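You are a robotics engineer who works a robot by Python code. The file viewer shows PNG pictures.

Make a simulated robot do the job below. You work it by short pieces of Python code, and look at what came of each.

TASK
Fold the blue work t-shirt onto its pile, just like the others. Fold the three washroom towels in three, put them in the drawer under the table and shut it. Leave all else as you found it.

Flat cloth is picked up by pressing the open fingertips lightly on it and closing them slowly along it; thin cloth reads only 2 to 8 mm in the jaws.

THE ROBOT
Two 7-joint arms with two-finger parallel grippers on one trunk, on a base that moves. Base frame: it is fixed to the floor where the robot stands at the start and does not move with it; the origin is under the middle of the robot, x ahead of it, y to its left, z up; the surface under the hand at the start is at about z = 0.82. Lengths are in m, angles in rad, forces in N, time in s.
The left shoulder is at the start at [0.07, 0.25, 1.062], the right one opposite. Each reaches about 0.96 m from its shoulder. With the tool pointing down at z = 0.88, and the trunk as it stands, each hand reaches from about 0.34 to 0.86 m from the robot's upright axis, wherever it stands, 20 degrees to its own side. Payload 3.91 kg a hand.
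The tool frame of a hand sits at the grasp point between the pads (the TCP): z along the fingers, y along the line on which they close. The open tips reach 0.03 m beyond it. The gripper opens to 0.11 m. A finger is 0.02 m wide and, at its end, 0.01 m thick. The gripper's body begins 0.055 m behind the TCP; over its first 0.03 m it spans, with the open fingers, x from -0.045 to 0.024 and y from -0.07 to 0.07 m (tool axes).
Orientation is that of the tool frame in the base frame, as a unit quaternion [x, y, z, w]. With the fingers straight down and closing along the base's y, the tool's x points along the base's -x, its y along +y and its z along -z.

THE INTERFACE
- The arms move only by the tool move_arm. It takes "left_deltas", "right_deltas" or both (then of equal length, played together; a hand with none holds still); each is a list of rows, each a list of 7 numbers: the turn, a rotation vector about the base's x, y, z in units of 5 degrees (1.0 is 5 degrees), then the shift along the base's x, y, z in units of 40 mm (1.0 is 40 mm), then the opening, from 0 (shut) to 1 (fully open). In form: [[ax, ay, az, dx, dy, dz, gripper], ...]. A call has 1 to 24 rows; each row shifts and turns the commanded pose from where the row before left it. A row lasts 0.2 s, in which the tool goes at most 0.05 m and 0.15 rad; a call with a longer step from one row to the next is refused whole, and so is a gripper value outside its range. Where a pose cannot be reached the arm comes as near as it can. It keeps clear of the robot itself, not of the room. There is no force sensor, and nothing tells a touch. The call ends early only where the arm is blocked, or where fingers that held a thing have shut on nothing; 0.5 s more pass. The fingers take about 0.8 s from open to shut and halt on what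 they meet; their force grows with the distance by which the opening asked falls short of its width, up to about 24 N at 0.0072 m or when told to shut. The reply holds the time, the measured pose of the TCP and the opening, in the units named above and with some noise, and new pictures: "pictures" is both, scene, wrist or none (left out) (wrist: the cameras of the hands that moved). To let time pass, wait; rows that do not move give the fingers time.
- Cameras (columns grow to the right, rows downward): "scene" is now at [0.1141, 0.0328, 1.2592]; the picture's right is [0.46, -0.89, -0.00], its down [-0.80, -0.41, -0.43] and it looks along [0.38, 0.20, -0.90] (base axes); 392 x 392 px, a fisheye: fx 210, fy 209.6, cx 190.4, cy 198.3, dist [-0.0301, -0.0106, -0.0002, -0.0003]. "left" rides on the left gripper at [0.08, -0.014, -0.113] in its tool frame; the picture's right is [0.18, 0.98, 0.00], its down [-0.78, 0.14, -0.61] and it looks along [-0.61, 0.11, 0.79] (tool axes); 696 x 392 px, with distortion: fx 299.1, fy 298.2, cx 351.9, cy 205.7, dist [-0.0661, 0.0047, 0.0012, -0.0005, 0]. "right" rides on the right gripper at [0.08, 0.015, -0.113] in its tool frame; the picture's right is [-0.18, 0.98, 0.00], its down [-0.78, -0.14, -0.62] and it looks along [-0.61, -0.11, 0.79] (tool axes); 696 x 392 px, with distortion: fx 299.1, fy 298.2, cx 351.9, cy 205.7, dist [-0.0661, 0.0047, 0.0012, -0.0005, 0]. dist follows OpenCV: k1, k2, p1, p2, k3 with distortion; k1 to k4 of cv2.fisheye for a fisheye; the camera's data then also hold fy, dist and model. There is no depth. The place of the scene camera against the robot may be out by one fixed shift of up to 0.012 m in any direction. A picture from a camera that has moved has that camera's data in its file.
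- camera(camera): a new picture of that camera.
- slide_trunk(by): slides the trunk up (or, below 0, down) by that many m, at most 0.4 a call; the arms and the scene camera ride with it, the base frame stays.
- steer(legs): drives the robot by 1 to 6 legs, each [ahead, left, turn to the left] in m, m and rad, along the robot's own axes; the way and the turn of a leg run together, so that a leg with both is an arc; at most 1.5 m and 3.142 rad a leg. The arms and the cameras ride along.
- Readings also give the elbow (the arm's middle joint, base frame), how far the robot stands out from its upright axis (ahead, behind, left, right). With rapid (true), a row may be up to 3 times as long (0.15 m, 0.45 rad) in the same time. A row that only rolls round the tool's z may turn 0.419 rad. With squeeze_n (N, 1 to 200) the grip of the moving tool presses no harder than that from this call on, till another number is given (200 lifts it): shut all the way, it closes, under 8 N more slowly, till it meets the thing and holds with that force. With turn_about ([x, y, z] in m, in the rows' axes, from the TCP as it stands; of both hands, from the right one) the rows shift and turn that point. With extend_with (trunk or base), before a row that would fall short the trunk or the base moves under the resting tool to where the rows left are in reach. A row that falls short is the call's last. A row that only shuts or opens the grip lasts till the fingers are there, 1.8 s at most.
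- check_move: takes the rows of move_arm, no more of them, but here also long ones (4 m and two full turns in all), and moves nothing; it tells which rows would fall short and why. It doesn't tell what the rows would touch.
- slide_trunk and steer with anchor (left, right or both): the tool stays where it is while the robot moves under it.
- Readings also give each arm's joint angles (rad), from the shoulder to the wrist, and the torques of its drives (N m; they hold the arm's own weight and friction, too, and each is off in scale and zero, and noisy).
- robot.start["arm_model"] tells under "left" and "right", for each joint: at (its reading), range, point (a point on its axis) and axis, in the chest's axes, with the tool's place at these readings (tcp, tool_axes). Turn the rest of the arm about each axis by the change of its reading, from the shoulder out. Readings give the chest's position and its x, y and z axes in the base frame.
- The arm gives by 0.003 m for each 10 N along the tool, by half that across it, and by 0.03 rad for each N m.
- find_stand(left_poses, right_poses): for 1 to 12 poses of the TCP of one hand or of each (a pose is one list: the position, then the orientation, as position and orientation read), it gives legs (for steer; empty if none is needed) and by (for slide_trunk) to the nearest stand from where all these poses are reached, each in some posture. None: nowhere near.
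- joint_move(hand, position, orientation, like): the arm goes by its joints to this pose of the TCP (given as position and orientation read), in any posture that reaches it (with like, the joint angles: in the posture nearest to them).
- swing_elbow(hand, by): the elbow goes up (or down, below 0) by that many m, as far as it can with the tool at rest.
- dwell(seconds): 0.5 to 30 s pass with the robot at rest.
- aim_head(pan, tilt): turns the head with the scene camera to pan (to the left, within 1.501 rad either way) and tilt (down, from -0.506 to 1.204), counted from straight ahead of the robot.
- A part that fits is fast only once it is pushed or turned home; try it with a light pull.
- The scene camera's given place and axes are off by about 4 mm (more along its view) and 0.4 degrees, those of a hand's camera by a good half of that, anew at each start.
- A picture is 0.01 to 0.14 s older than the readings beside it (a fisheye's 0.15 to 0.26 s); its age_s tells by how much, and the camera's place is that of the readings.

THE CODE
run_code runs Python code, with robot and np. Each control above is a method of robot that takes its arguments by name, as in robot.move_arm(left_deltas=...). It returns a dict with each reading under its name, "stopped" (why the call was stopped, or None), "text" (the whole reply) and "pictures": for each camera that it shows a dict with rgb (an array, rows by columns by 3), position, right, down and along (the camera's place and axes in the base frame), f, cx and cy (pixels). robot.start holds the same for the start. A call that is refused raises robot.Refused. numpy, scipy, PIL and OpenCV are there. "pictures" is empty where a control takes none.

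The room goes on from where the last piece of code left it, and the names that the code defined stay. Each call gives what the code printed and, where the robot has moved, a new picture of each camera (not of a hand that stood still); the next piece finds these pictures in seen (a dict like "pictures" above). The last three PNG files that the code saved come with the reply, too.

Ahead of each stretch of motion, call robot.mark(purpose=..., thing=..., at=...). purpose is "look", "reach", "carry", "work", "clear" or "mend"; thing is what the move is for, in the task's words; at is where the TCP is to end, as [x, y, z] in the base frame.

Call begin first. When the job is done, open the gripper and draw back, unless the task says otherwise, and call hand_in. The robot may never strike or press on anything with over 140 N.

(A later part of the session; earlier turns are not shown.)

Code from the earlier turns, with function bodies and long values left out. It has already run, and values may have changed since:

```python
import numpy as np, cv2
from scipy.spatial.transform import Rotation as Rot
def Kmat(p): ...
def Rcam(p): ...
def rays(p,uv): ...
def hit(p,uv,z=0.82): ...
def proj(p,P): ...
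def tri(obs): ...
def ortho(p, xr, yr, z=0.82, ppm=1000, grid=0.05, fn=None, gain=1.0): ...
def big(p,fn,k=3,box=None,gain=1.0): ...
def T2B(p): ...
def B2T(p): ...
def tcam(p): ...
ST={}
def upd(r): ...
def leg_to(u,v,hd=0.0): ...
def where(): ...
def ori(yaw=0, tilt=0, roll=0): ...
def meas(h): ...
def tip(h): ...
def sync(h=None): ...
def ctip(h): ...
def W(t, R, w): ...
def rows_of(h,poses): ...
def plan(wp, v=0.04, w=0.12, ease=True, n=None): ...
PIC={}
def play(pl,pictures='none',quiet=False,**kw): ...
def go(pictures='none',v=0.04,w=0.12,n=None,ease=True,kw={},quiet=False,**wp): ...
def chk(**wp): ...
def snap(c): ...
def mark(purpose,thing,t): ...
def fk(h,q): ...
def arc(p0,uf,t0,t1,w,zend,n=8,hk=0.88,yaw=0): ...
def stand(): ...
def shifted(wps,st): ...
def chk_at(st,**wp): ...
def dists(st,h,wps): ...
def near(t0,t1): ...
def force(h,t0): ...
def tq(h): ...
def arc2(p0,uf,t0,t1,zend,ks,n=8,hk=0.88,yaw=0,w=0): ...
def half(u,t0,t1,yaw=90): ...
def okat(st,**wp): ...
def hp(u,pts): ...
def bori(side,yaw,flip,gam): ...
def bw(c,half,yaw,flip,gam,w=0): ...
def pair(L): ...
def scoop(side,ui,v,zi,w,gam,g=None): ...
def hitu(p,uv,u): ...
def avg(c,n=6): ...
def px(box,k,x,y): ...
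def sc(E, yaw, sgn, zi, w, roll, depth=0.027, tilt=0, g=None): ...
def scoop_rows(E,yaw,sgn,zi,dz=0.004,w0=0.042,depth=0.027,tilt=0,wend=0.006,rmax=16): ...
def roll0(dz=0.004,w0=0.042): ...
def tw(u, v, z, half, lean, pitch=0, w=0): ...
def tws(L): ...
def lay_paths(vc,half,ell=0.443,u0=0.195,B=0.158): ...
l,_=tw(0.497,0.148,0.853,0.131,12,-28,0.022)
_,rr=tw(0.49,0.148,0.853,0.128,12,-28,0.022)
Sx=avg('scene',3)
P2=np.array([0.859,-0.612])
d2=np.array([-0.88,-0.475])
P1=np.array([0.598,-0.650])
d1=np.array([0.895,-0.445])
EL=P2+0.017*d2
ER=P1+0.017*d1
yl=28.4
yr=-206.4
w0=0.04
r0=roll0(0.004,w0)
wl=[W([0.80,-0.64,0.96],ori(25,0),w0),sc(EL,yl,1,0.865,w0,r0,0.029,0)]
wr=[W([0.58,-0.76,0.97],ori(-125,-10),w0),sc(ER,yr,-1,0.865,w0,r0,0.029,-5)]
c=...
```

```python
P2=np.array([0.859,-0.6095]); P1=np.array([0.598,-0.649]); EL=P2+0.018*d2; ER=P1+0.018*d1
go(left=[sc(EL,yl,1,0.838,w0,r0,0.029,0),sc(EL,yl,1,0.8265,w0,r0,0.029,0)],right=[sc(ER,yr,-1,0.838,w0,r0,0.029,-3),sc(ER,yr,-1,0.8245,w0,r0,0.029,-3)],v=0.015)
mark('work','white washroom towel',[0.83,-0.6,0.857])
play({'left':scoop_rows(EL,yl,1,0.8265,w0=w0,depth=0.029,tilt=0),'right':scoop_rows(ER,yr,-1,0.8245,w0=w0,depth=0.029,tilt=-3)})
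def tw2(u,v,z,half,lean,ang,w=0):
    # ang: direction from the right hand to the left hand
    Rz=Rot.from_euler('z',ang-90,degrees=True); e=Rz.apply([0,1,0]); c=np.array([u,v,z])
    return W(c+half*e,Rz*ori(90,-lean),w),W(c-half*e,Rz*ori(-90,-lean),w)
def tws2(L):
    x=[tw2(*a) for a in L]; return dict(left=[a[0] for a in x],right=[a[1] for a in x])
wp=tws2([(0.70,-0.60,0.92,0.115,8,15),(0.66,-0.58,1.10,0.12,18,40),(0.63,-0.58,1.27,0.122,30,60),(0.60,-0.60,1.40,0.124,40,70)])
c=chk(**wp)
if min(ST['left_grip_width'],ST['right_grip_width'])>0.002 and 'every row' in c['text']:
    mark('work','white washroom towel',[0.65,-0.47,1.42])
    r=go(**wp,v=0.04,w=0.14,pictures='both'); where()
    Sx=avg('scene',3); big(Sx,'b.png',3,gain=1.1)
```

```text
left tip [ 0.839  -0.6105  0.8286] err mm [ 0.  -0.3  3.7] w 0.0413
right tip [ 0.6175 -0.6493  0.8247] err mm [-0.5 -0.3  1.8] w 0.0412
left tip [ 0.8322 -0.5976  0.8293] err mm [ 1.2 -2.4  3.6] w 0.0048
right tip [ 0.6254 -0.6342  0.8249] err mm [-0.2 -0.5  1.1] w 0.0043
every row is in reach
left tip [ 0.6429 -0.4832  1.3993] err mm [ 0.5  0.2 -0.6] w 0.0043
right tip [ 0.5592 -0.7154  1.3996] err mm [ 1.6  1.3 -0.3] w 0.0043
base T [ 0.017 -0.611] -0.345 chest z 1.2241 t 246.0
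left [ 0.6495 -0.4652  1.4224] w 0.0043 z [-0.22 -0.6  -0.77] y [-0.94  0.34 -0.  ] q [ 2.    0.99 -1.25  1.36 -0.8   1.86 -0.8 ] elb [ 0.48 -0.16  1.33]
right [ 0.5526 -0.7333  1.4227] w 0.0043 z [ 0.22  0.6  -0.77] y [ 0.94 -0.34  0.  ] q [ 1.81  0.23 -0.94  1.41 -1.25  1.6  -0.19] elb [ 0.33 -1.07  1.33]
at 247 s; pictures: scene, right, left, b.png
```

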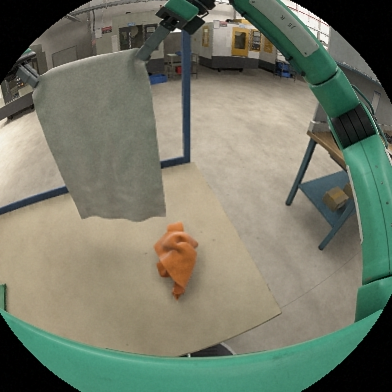

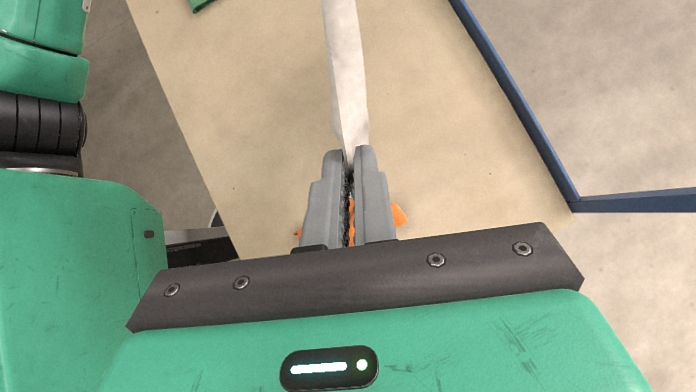

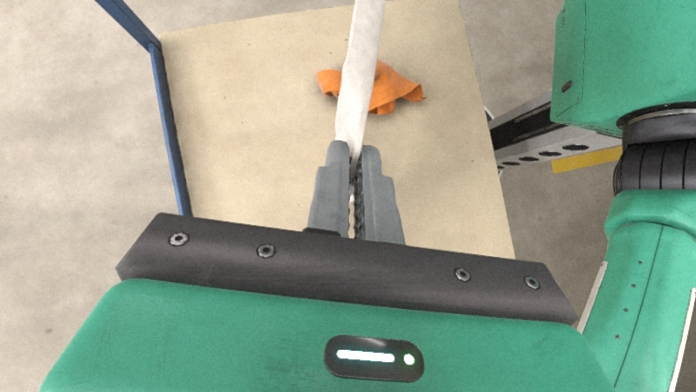

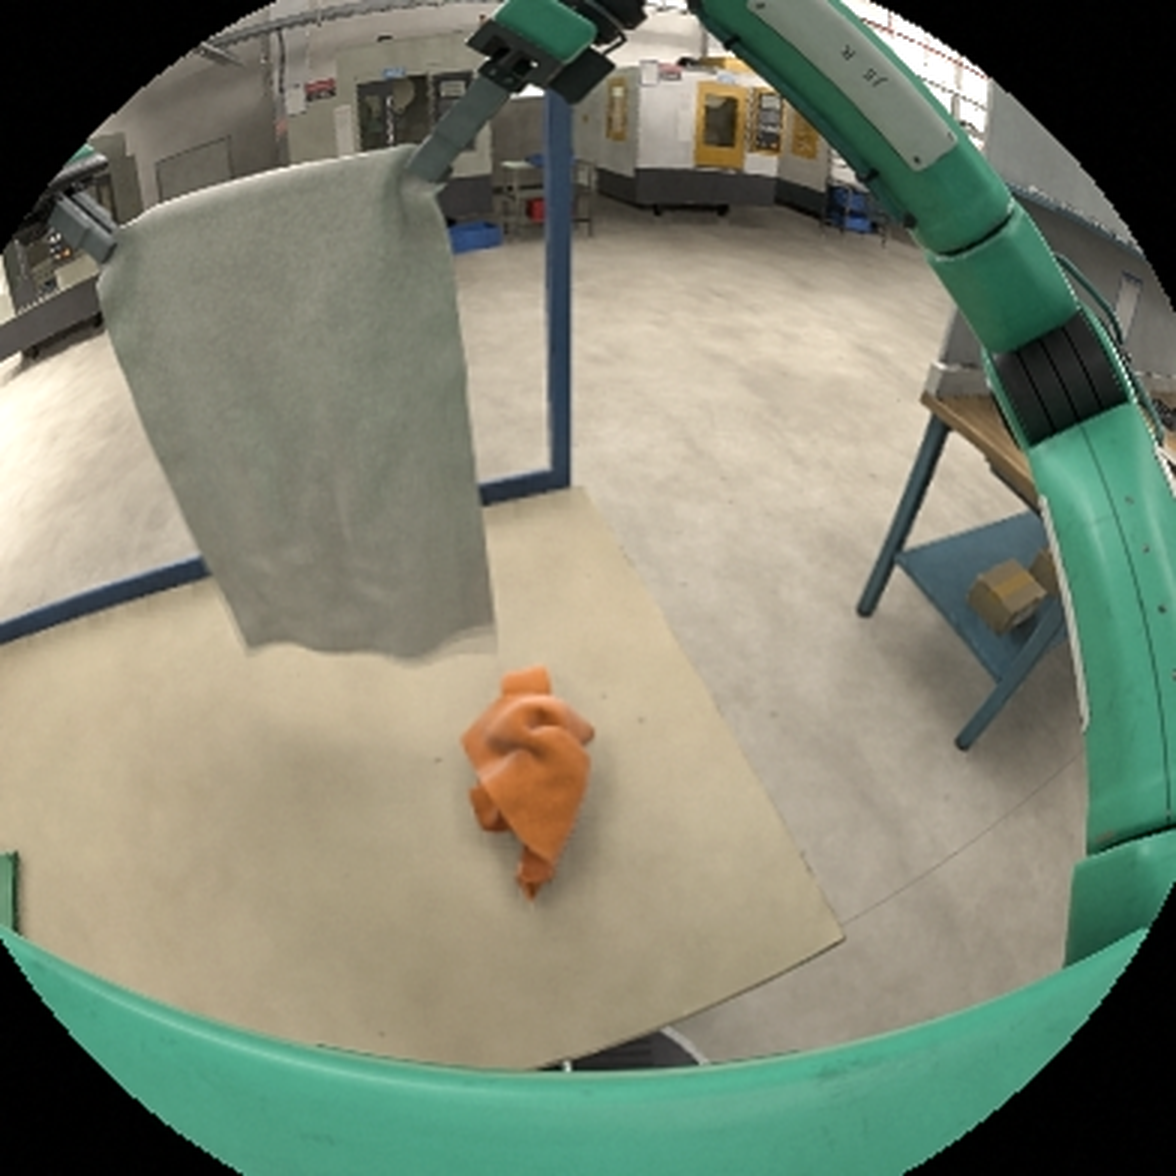

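```python
def lay_out(vc,half,uend=0.622):
    return [(0.24,vc,1.37,half,40,0),(0.175,vc,1.295,half,38,0),(0.225,vc,1.24,half,36,0),(0.39,vc,1.09,half,30,-3),(0.55,vc,0.95,half+0.001,23,-5),(uend,vc,0.905,half+0.001,20,-3)]
vc=-0.245
mark('carry','white washroom towel',[0.33,0.1,1.42])
r=upd(robot.steer(legs=[leg_to(-0.15,-0.245,0.0)])); sync(); where()
wp=tws(lay_out(vc,0.125)); c=chk(**wp)
if 'every row' in c['text']:
    mark('work','white washroom towel',[0.622,vc+0.136,0.933])
    r=go(**wp,v=0.032,pictures='both')
    Sx=avg('scene',3); ortho(Sx,(0.13,0.75),(vc-0.3,vc+0.3),z=0.826,ppm=1500,fn='a.png',gain=1.1)
```

```text
base T [-0.145 -0.244] -0.018 chest z 1.2242 t 250.7
left [0.4052 0.0987 1.4223] w 0.0043 z [-0.01 -0.64 -0.77] y [-1.    0.03 -0.  ] q [ 2.    1.   -1.25  1.36 -0.8   1.86 -0.8 ] elb [0.15 0.33 1.33]
right [ 0.3991 -0.1874  1.423 ] w 0.0043 z [ 0.02  0.64 -0.77] y [ 1.   -0.02  0.  ] q [ 1.81  0.23 -0.94  1.41 -1.25  1.59 -0.18] elb [ 0.3  -0.58  1.33]
every row is in reach
left tip [ 0.6231 -0.121   0.9045] err mm [ 1.1 -2.  -0.5] w 0.0043
right tip [ 0.6214 -0.3717  0.9041] err mm [-0.5 -0.9 -1. ] w 0.0043
at 260 s; pictures: scene, right, left, a.png
```

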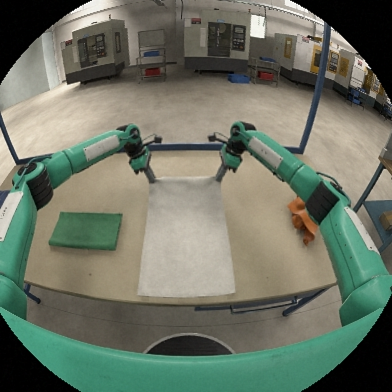

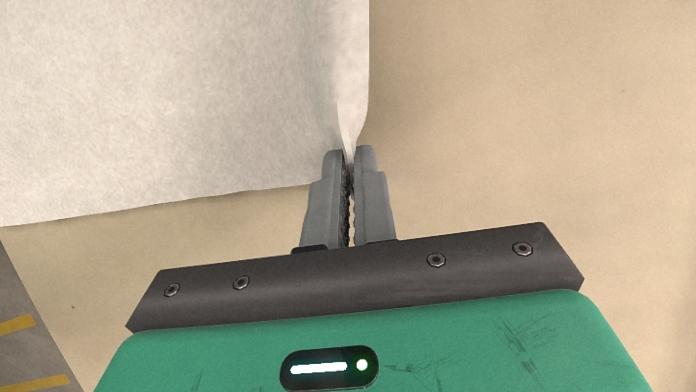

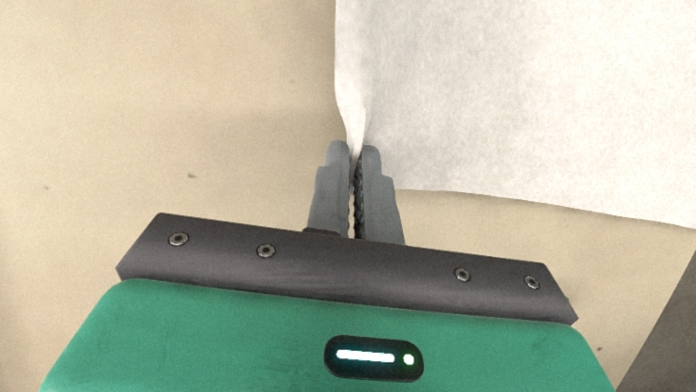

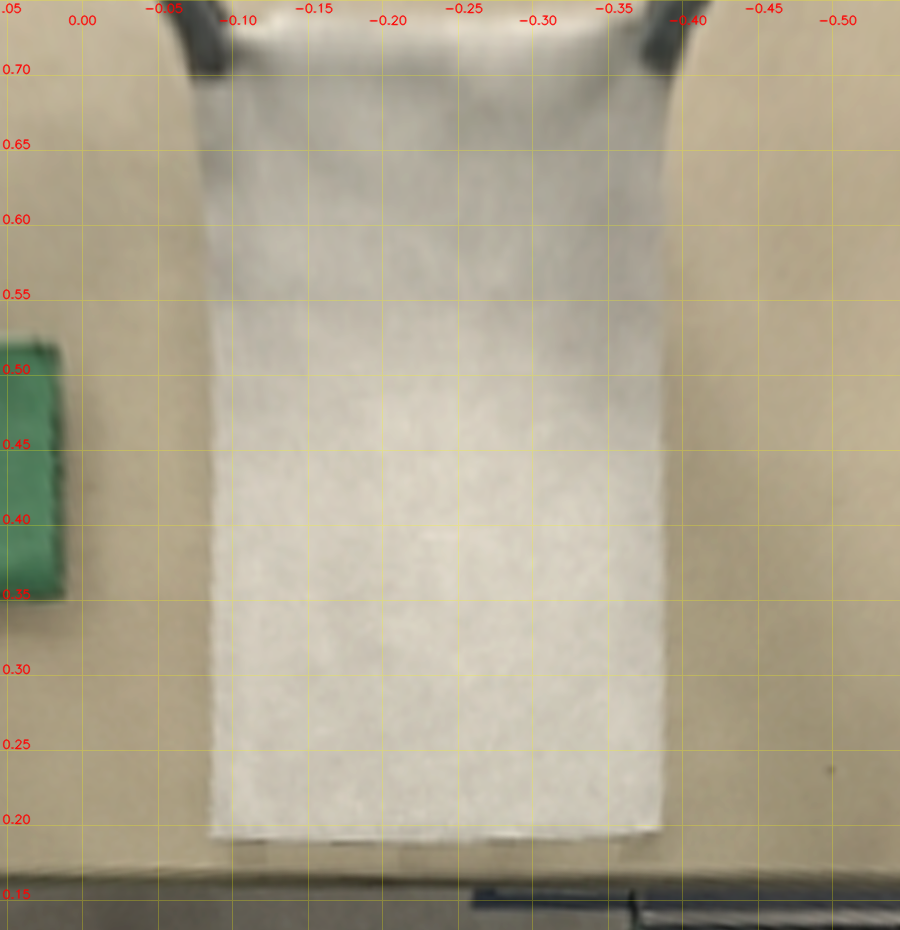

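```python
mark('work','white washroom towel',[0.40,vc+0.133,0.88])
back=[(0.58,vc,0.92,0.126,20,3),(0.53,vc,0.932,0.126,20,10),(0.47,vc,0.897,0.127,18,22),(0.418,vc,0.854,0.128,14,30)]
r=go(**tws(back),v=0.024,pictures='both')
Sx=avg('scene',3); ortho(Sx,(0.13,0.6),(vc-0.25,vc+0.25),z=0.83,ppm=1800,fn='a.png',gain=1.1)
ortho(PIC['left'],(0.3,0.6),(vc,vc+0.25),z=0.832,ppm=2500,grid=0.02,fn='b.png',gain=0.9)
ortho(PIC['right'],(0.3,0.6),(vc-0.25,vc),z=0.832,ppm=2500,grid=0.02,fn='c.png')
```

```text
left tip [ 0.4185 -0.1188  0.8545] err mm [ 0.5 -1.6  0.5] w 0.0043
right tip [ 0.4179 -0.374   0.8534] err mm [-0.1 -1.2 -0.6] w 0.0042
at 264 s; pictures: scene, right, left, a.png, b.png, c.png
```

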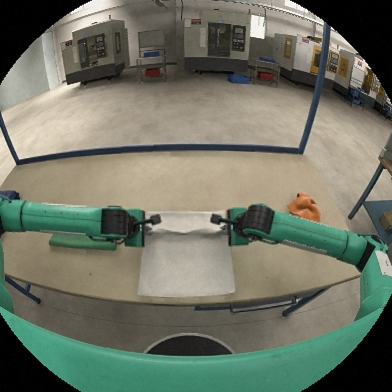

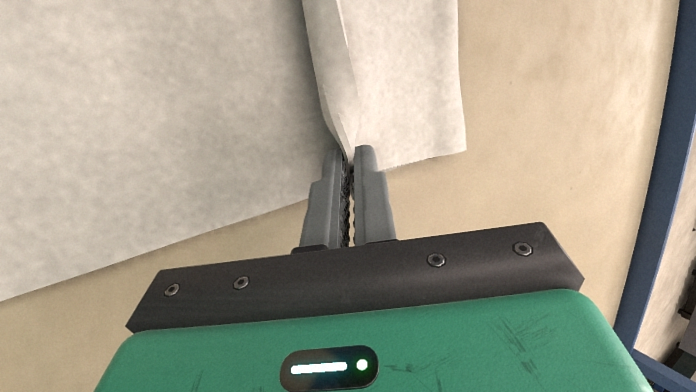

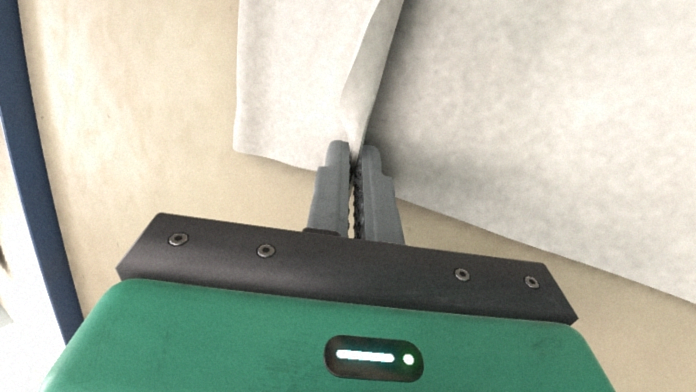

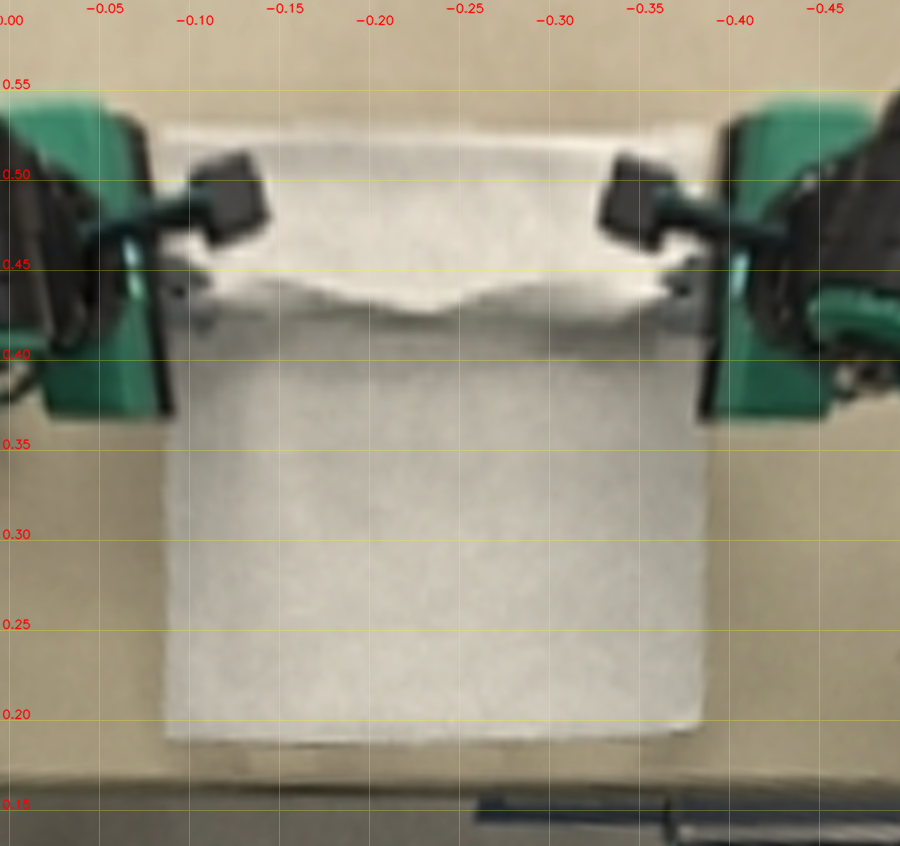

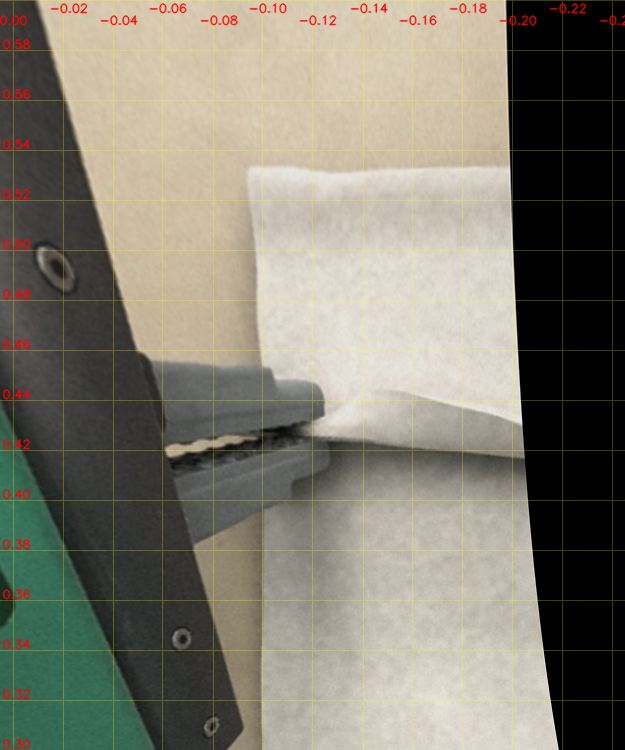

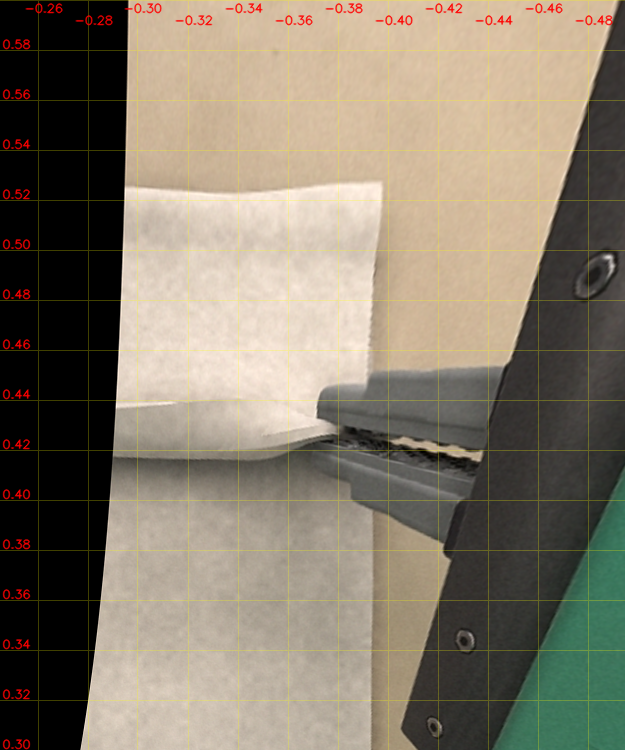

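```python
mark('clear','white washroom towel',[0.35,vc+0.133,0.865])
go(**tws([(0.418,vc,0.85,0.127,14,27,0.028)]),n=1,quiet=True)
EL=(0.196,-0.099-0.018); ER=(0.2,-0.393+0.018)
w0=0.037; r0=roll0(0.004,w0)
go(**tws([(0.40,vc,0.842,0.124,14,18,0.028),(0.352,vc,0.837,0.122,14,8,0.028)]),v=0.022,quiet=True)
mark('reach','white washroom towel',[0.205,vc+0.13,0.89])
wp=tws([(0.31,vc,0.872,0.126,10,2,w0)])
wp['left'].append(sc(EL,90,-1,0.86,w0,r0,0.029,-5)); wp['right'].append(sc(ER,-90,1,0.86,w0,r0,0.029,-5))
c=chk(**wp)
if 'every row' in c['text']:
    r=go(**wp,v=0.04,pictures='both')
    Sx=avg('scene',3); ortho(Sx,(0.13,0.6),(vc-0.25,vc+0.25),z=0.83,ppm=1800,fn='a.png',gain=1.1)
    ortho(PIC['left'],(0.12,0.5),(vc,vc+0.25),z=0.826,ppm=2400,grid=0.02,fn='b.png',gain=0.9)
    ortho(PIC['right'],(0.12,0.5),(vc-0.25,vc),z=0.826,ppm=2400,grid=0.02,fn='c.png')
```

```text
every row is in reach
left tip [ 0.2069 -0.1185  0.8591] err mm [ 0.2 -1.5  0.7] w 0.0374
right tip [ 0.2109 -0.3759  0.8578] err mm [ 0.4 -1.  -0.6] w 0.0372
at 268 s; pictures: scene, right, left, a.png, b.png, c.png
```

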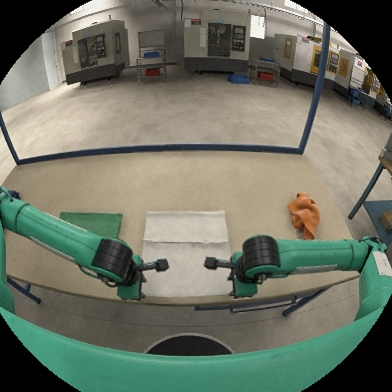

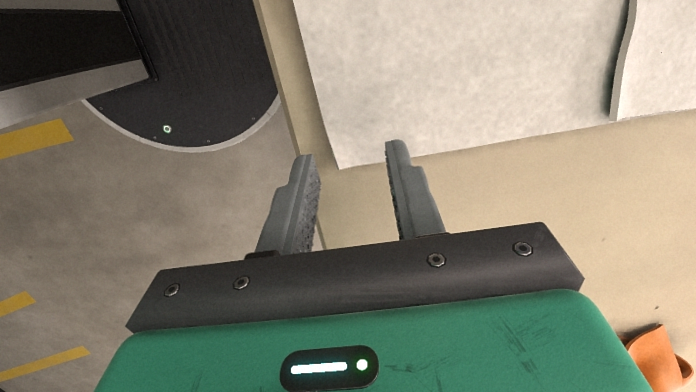

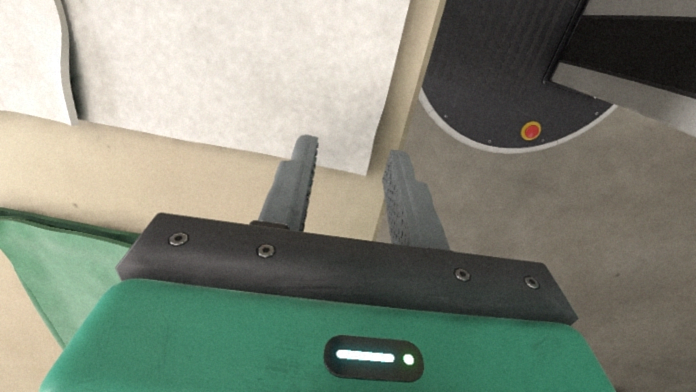

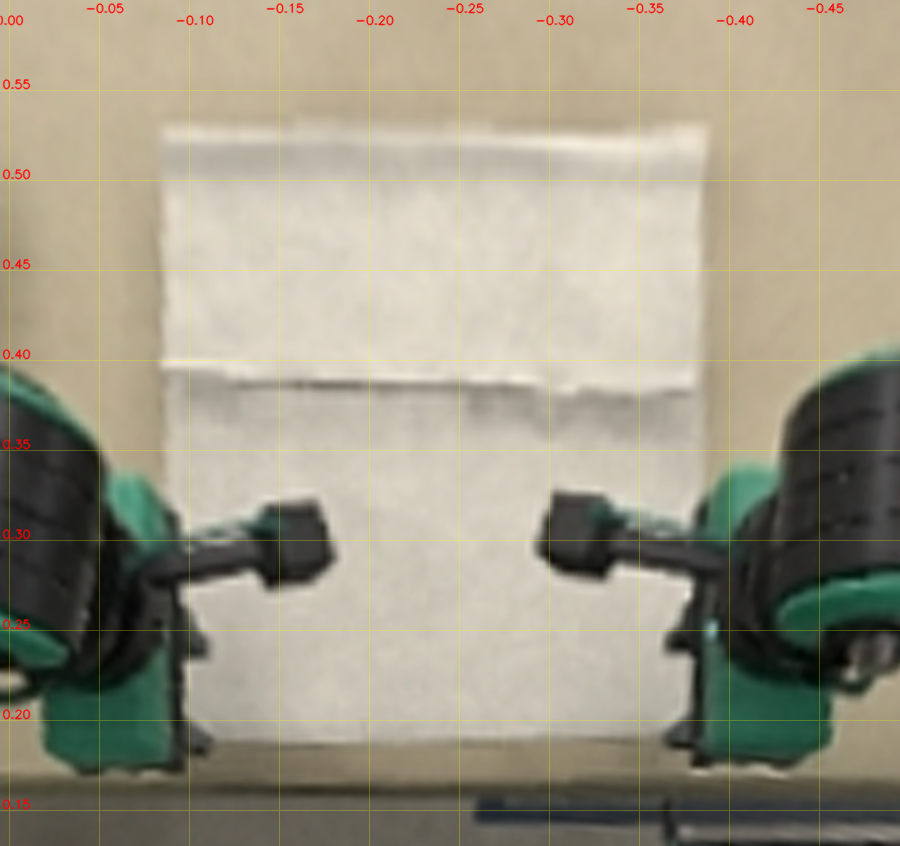

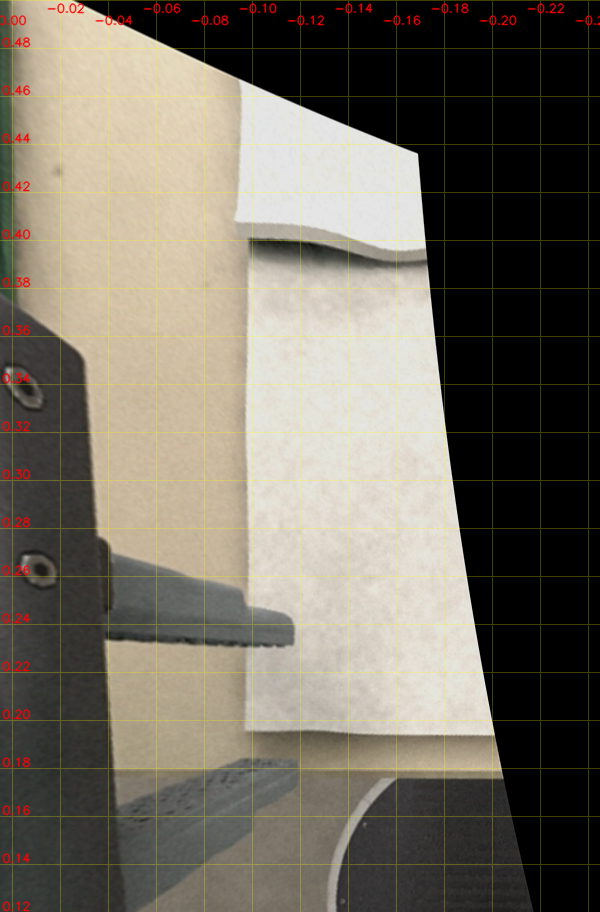

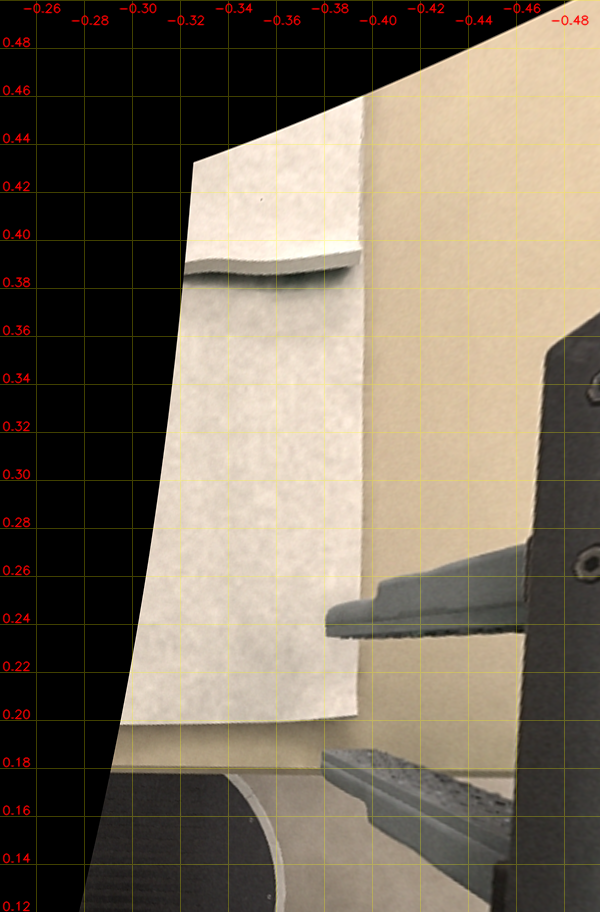

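```python
def fold2(name,EL,ER,zl=0.824,zr=0.8232,uend=0.498,w0=0.037):
    r0=roll0(0.004,w0); vc=(EL[1]+ER[1])/2; hf=(EL[1]-ER[1])/2; u0=(EL[0]+ER[0])/2
    mark('reach',name,[EL[0]+0.01,EL[1],0.853])
    go(left=[sc(EL,90,-1,0.836,w0,r0,0.028,-3),sc(EL,90,-1,zl,w0,r0,0.028,-3)],right=[sc(ER,-90,1,0.836,w0,r0,0.028,-3),sc(ER,-90,1,zr,w0,r0,0.028,-3)],v=0.015)
    mark('work',name,[uend+0.015,EL[1],0.882])
    play({'left':scoop_rows(EL,90,-1,zl,w0=w0,depth=0.028,tilt=-3),'right':scoop_rows(ER,-90,1,zr,w0=w0,depth=0.028,tilt=-3)})
    if min(ST['left_grip_width'],ST['right_grip_width'])<0.002: print('missed'); return
    m=(u0+0.022+uend)/2; hh=(uend-u0-0.022)/2-0.012
    f2=[(u0+0.04,vc,0.865,hf,6,10),(m-0.06,vc,0.824+hh*0.78,hf,10,0),(m+0.008,vc,0.824+hh,hf,12,-10),(m+0.08,vc,0.836+hh*0.55,hf,12,-22),(uend,vc,0.856,hf-0.001,12,-30)]
    go(**tws(f2),v=0.024,pictures='both')
    Sx=avg('scene',3); ortho(Sx,(0.25,0.65),(vc-0.25,vc+0.25),z=0.833,ppm=1800,fn='a.png',gain=1.1)
    ortho(PIC['left'],(0.3,0.6),(vc,vc+0.25),z=0.834,ppm=2500,grid=0.02,fn='b.png')
    ortho(PIC['right'],(0.3,0.6),(vc-0.25,vc),z=0.834,ppm=2500,grid=0.02,fn='c.png')
    return vc,hf
vc,hf=fold2('white washroom towel',(0.196,-0.114),(0.201,-0.375),zl=0.8235,zr=0.8235,uend=0.495)
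```

```text
left tip [ 0.2054 -0.1156  0.8247] err mm [-0.1 -1.6  2.8] w 0.0372
right tip [ 0.2106 -0.3758  0.8223] err mm [ 0.1 -0.9  0.3] w 0.0372
left tip [ 0.2188 -0.1158  0.8256] err mm [-2.  -1.8  2.9] w 0.0048
right tip [ 0.2258 -0.3761  0.8231] err mm [-0.3 -1.3  0.3] w 0.0042
left tip [ 0.4953 -0.1164  0.8557] err mm [ 0.3 -1.4 -0.3] w 0.0045
right tip [ 0.4959 -0.3755  0.8553] err mm [ 0.9 -1.7 -0.7] w 0.0041
at 275 s; pictures: scene, right, left, a.png, b.png, c.png
```

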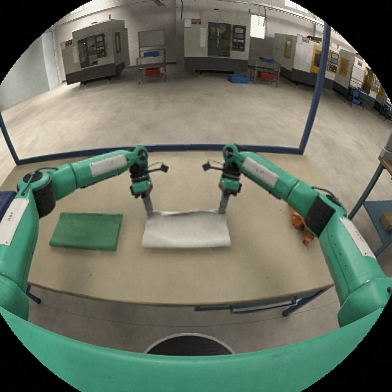

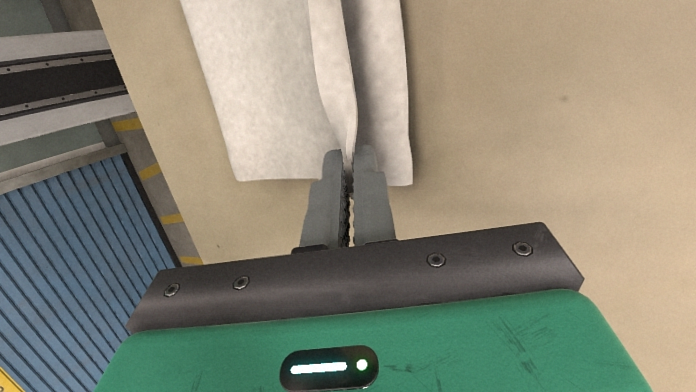

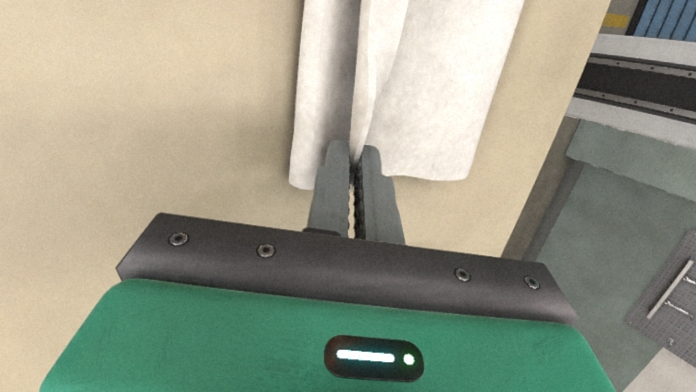

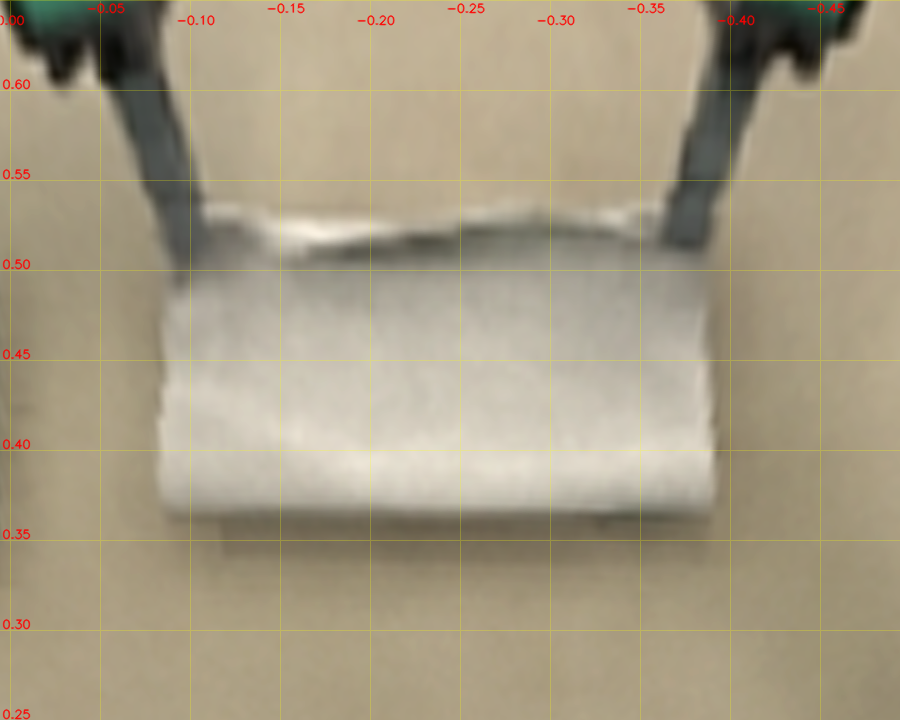

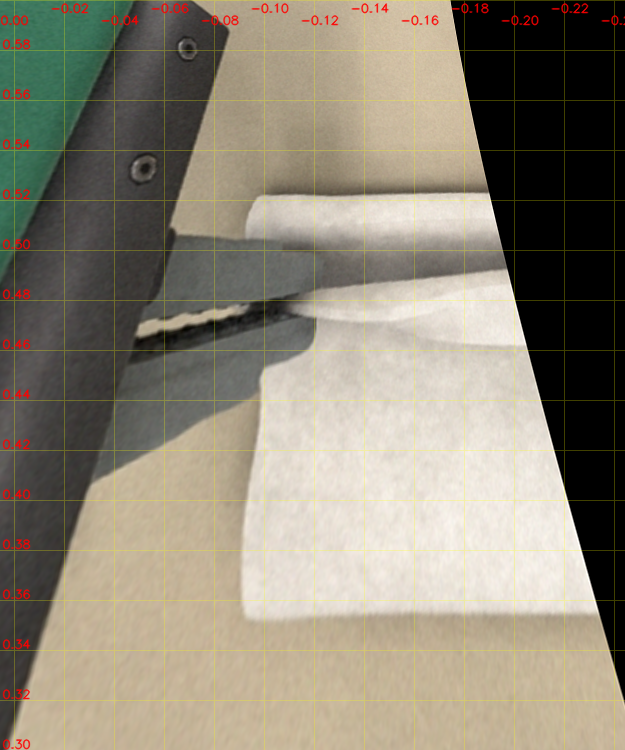

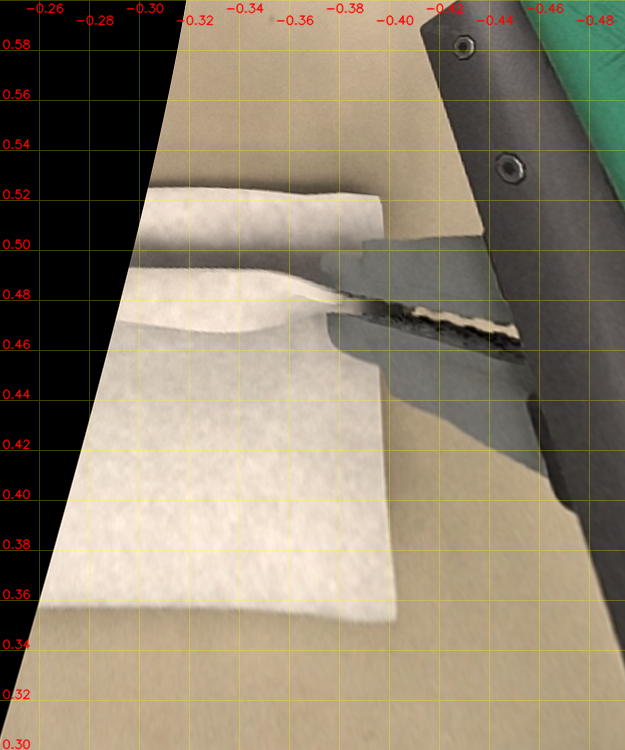

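```python
def release2(name,vc,hf,ue):
    mark('clear',name,[ue+0.06,vc+hf,0.95])
    go(**tws([(ue+0.002,vc,0.853,hf,12,-28,0.024)]),n=1,quiet=True)
    go(**tws([(ue+0.03,vc,0.847,hf-0.002,12,-20,0.024),(ue+0.065,vc,0.848,hf-0.002,12,-12,0.026),(ue+0.06,vc,0.92,hf+0.005,12,-5,0.035),(0.5,vc,1.0,0.15,10,0,0.04)]),v=0.03,pictures='both')
release2('white washroom towel',vc,hf,0.495)
Sx=avg('scene',3); ortho(Sx,(0.25,0.65),(vc-0.25,vc+0.25),z=0.836,ppm=1800,fn='a.png',gain=1.1)
ortho(PIC['left'],(0.3,0.6),(vc,vc+0.25),z=0.836,ppm=2500,grid=0.02,fn='b.png')
ortho(PIC['right'],(0.3,0.6),(vc-0.25,vc),z=0.836,ppm=2500,grid=0.02,fn='c.png')
```

```text
left tip [ 0.5004 -0.096   0.9998] err mm [ 0.4 -1.6 -0.1] w 0.0405
right tip [ 0.5005 -0.3953  0.9989] err mm [ 0.4 -1.  -1.1] w 0.0391
at 279 s; pictures: scene, right, left, a.png, b.png, c.png
```

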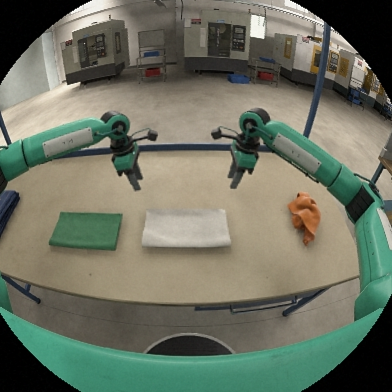

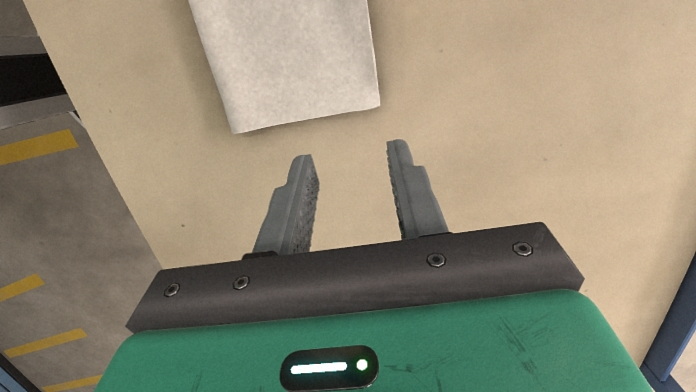

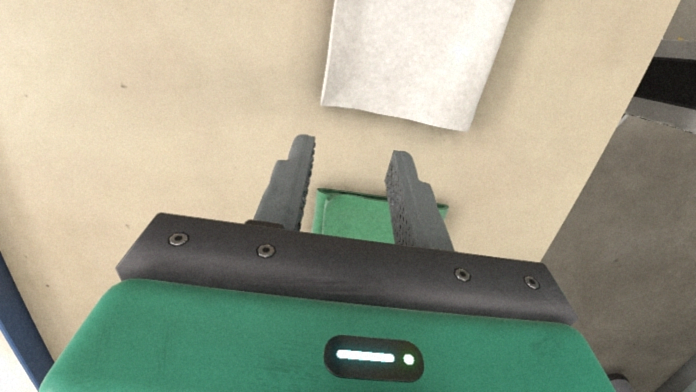

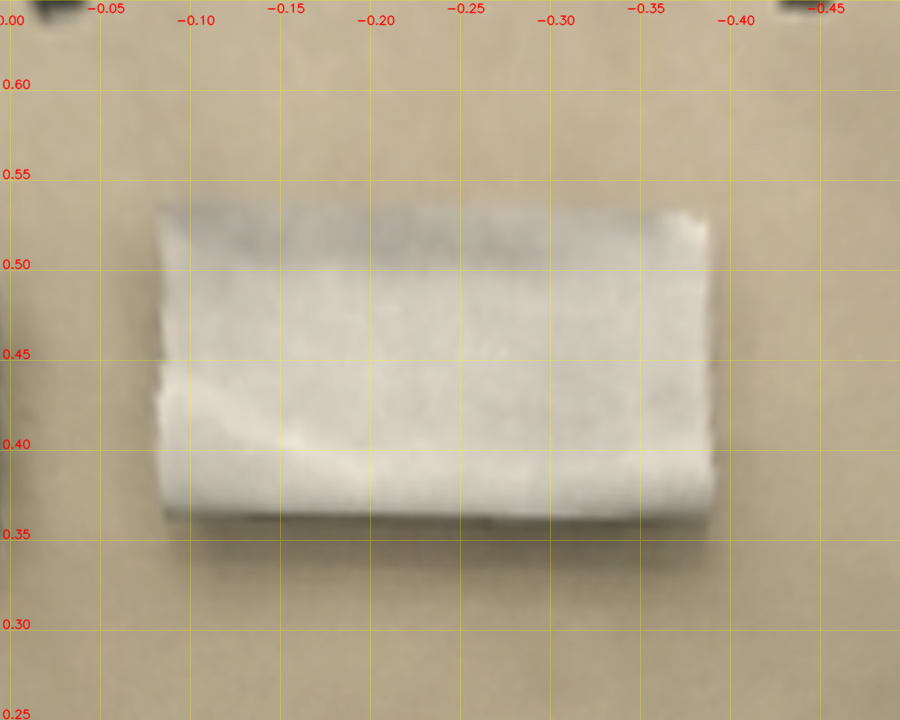

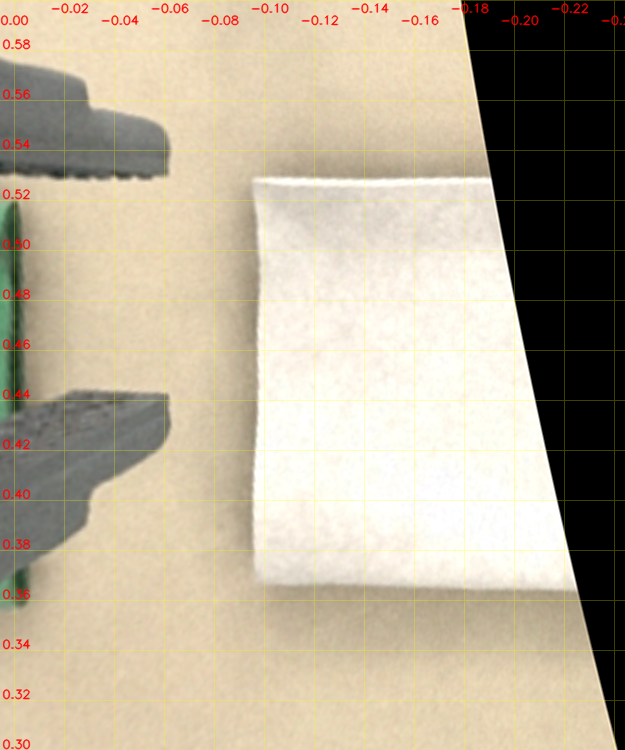

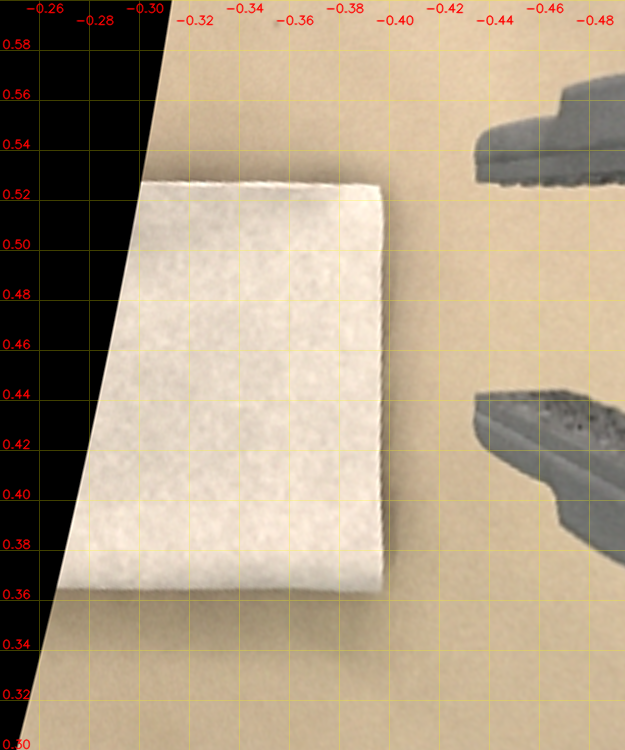

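```python
mark('reach','orange washroom towel',[0.47,-0.6,1.02])
r=upd(robot.steer(legs=[leg_to(-0.13,-0.63,0.0)])); sync(); where()
wl=[W([0.50,-0.585,0.98],ori(20,-10),0.04)]; wr=[W([0.36,-0.79,0.97],ori(-10,-15),0.04)]
c=chk(left=wl,right=wr)
if 'every row' in c['text']:
    r=go(left=wl,right=wr,w=0.14)
    T2=avg('scene',4); TL2=avg('left',3); TR2=avg('right',3)
    big(TL2,'a.png',3,box=(0,0,400,300),gain=1.1); big(TR2,'b.png',3,box=(250,0,696,300),gain=1.2)
    big(T2,'c.png',9,box=(170,170,280,270),gain=1.4)
```

```text
base T [-0.128 -0.628] 0.004 chest z 1.2234 t 281.1
left [ 0.512  -0.4622  1.0294] w 0.0405 z [ 0.01 -0.17 -0.99] y [-1.   -0.03 -0.  ] q [ 1.7   0.65 -1.76  1.59 -1.37  1.31 -0.65] elb [ 0.27 -0.15  1.26]
right [ 0.5193 -0.7717  1.0291] w 0.0391 z [-0.    0.18 -0.98] y [1.   0.02 0.  ] q [ 1.32  0.58 -1.22  1.55 -1.68  1.64 -0.66] elb [ 0.28 -1.08  1.15]
every row is in reach
left tip [ 0.4995 -0.5871  0.9803] err mm [-0.4 -2.2  0.3] w 0.0405
right tip [ 0.3589 -0.791   0.9698] err mm [-1.  -1.  -0.2] w 0.0391
at 285 s; pictures: scene, right, left, a.png, b.png, c.png
```

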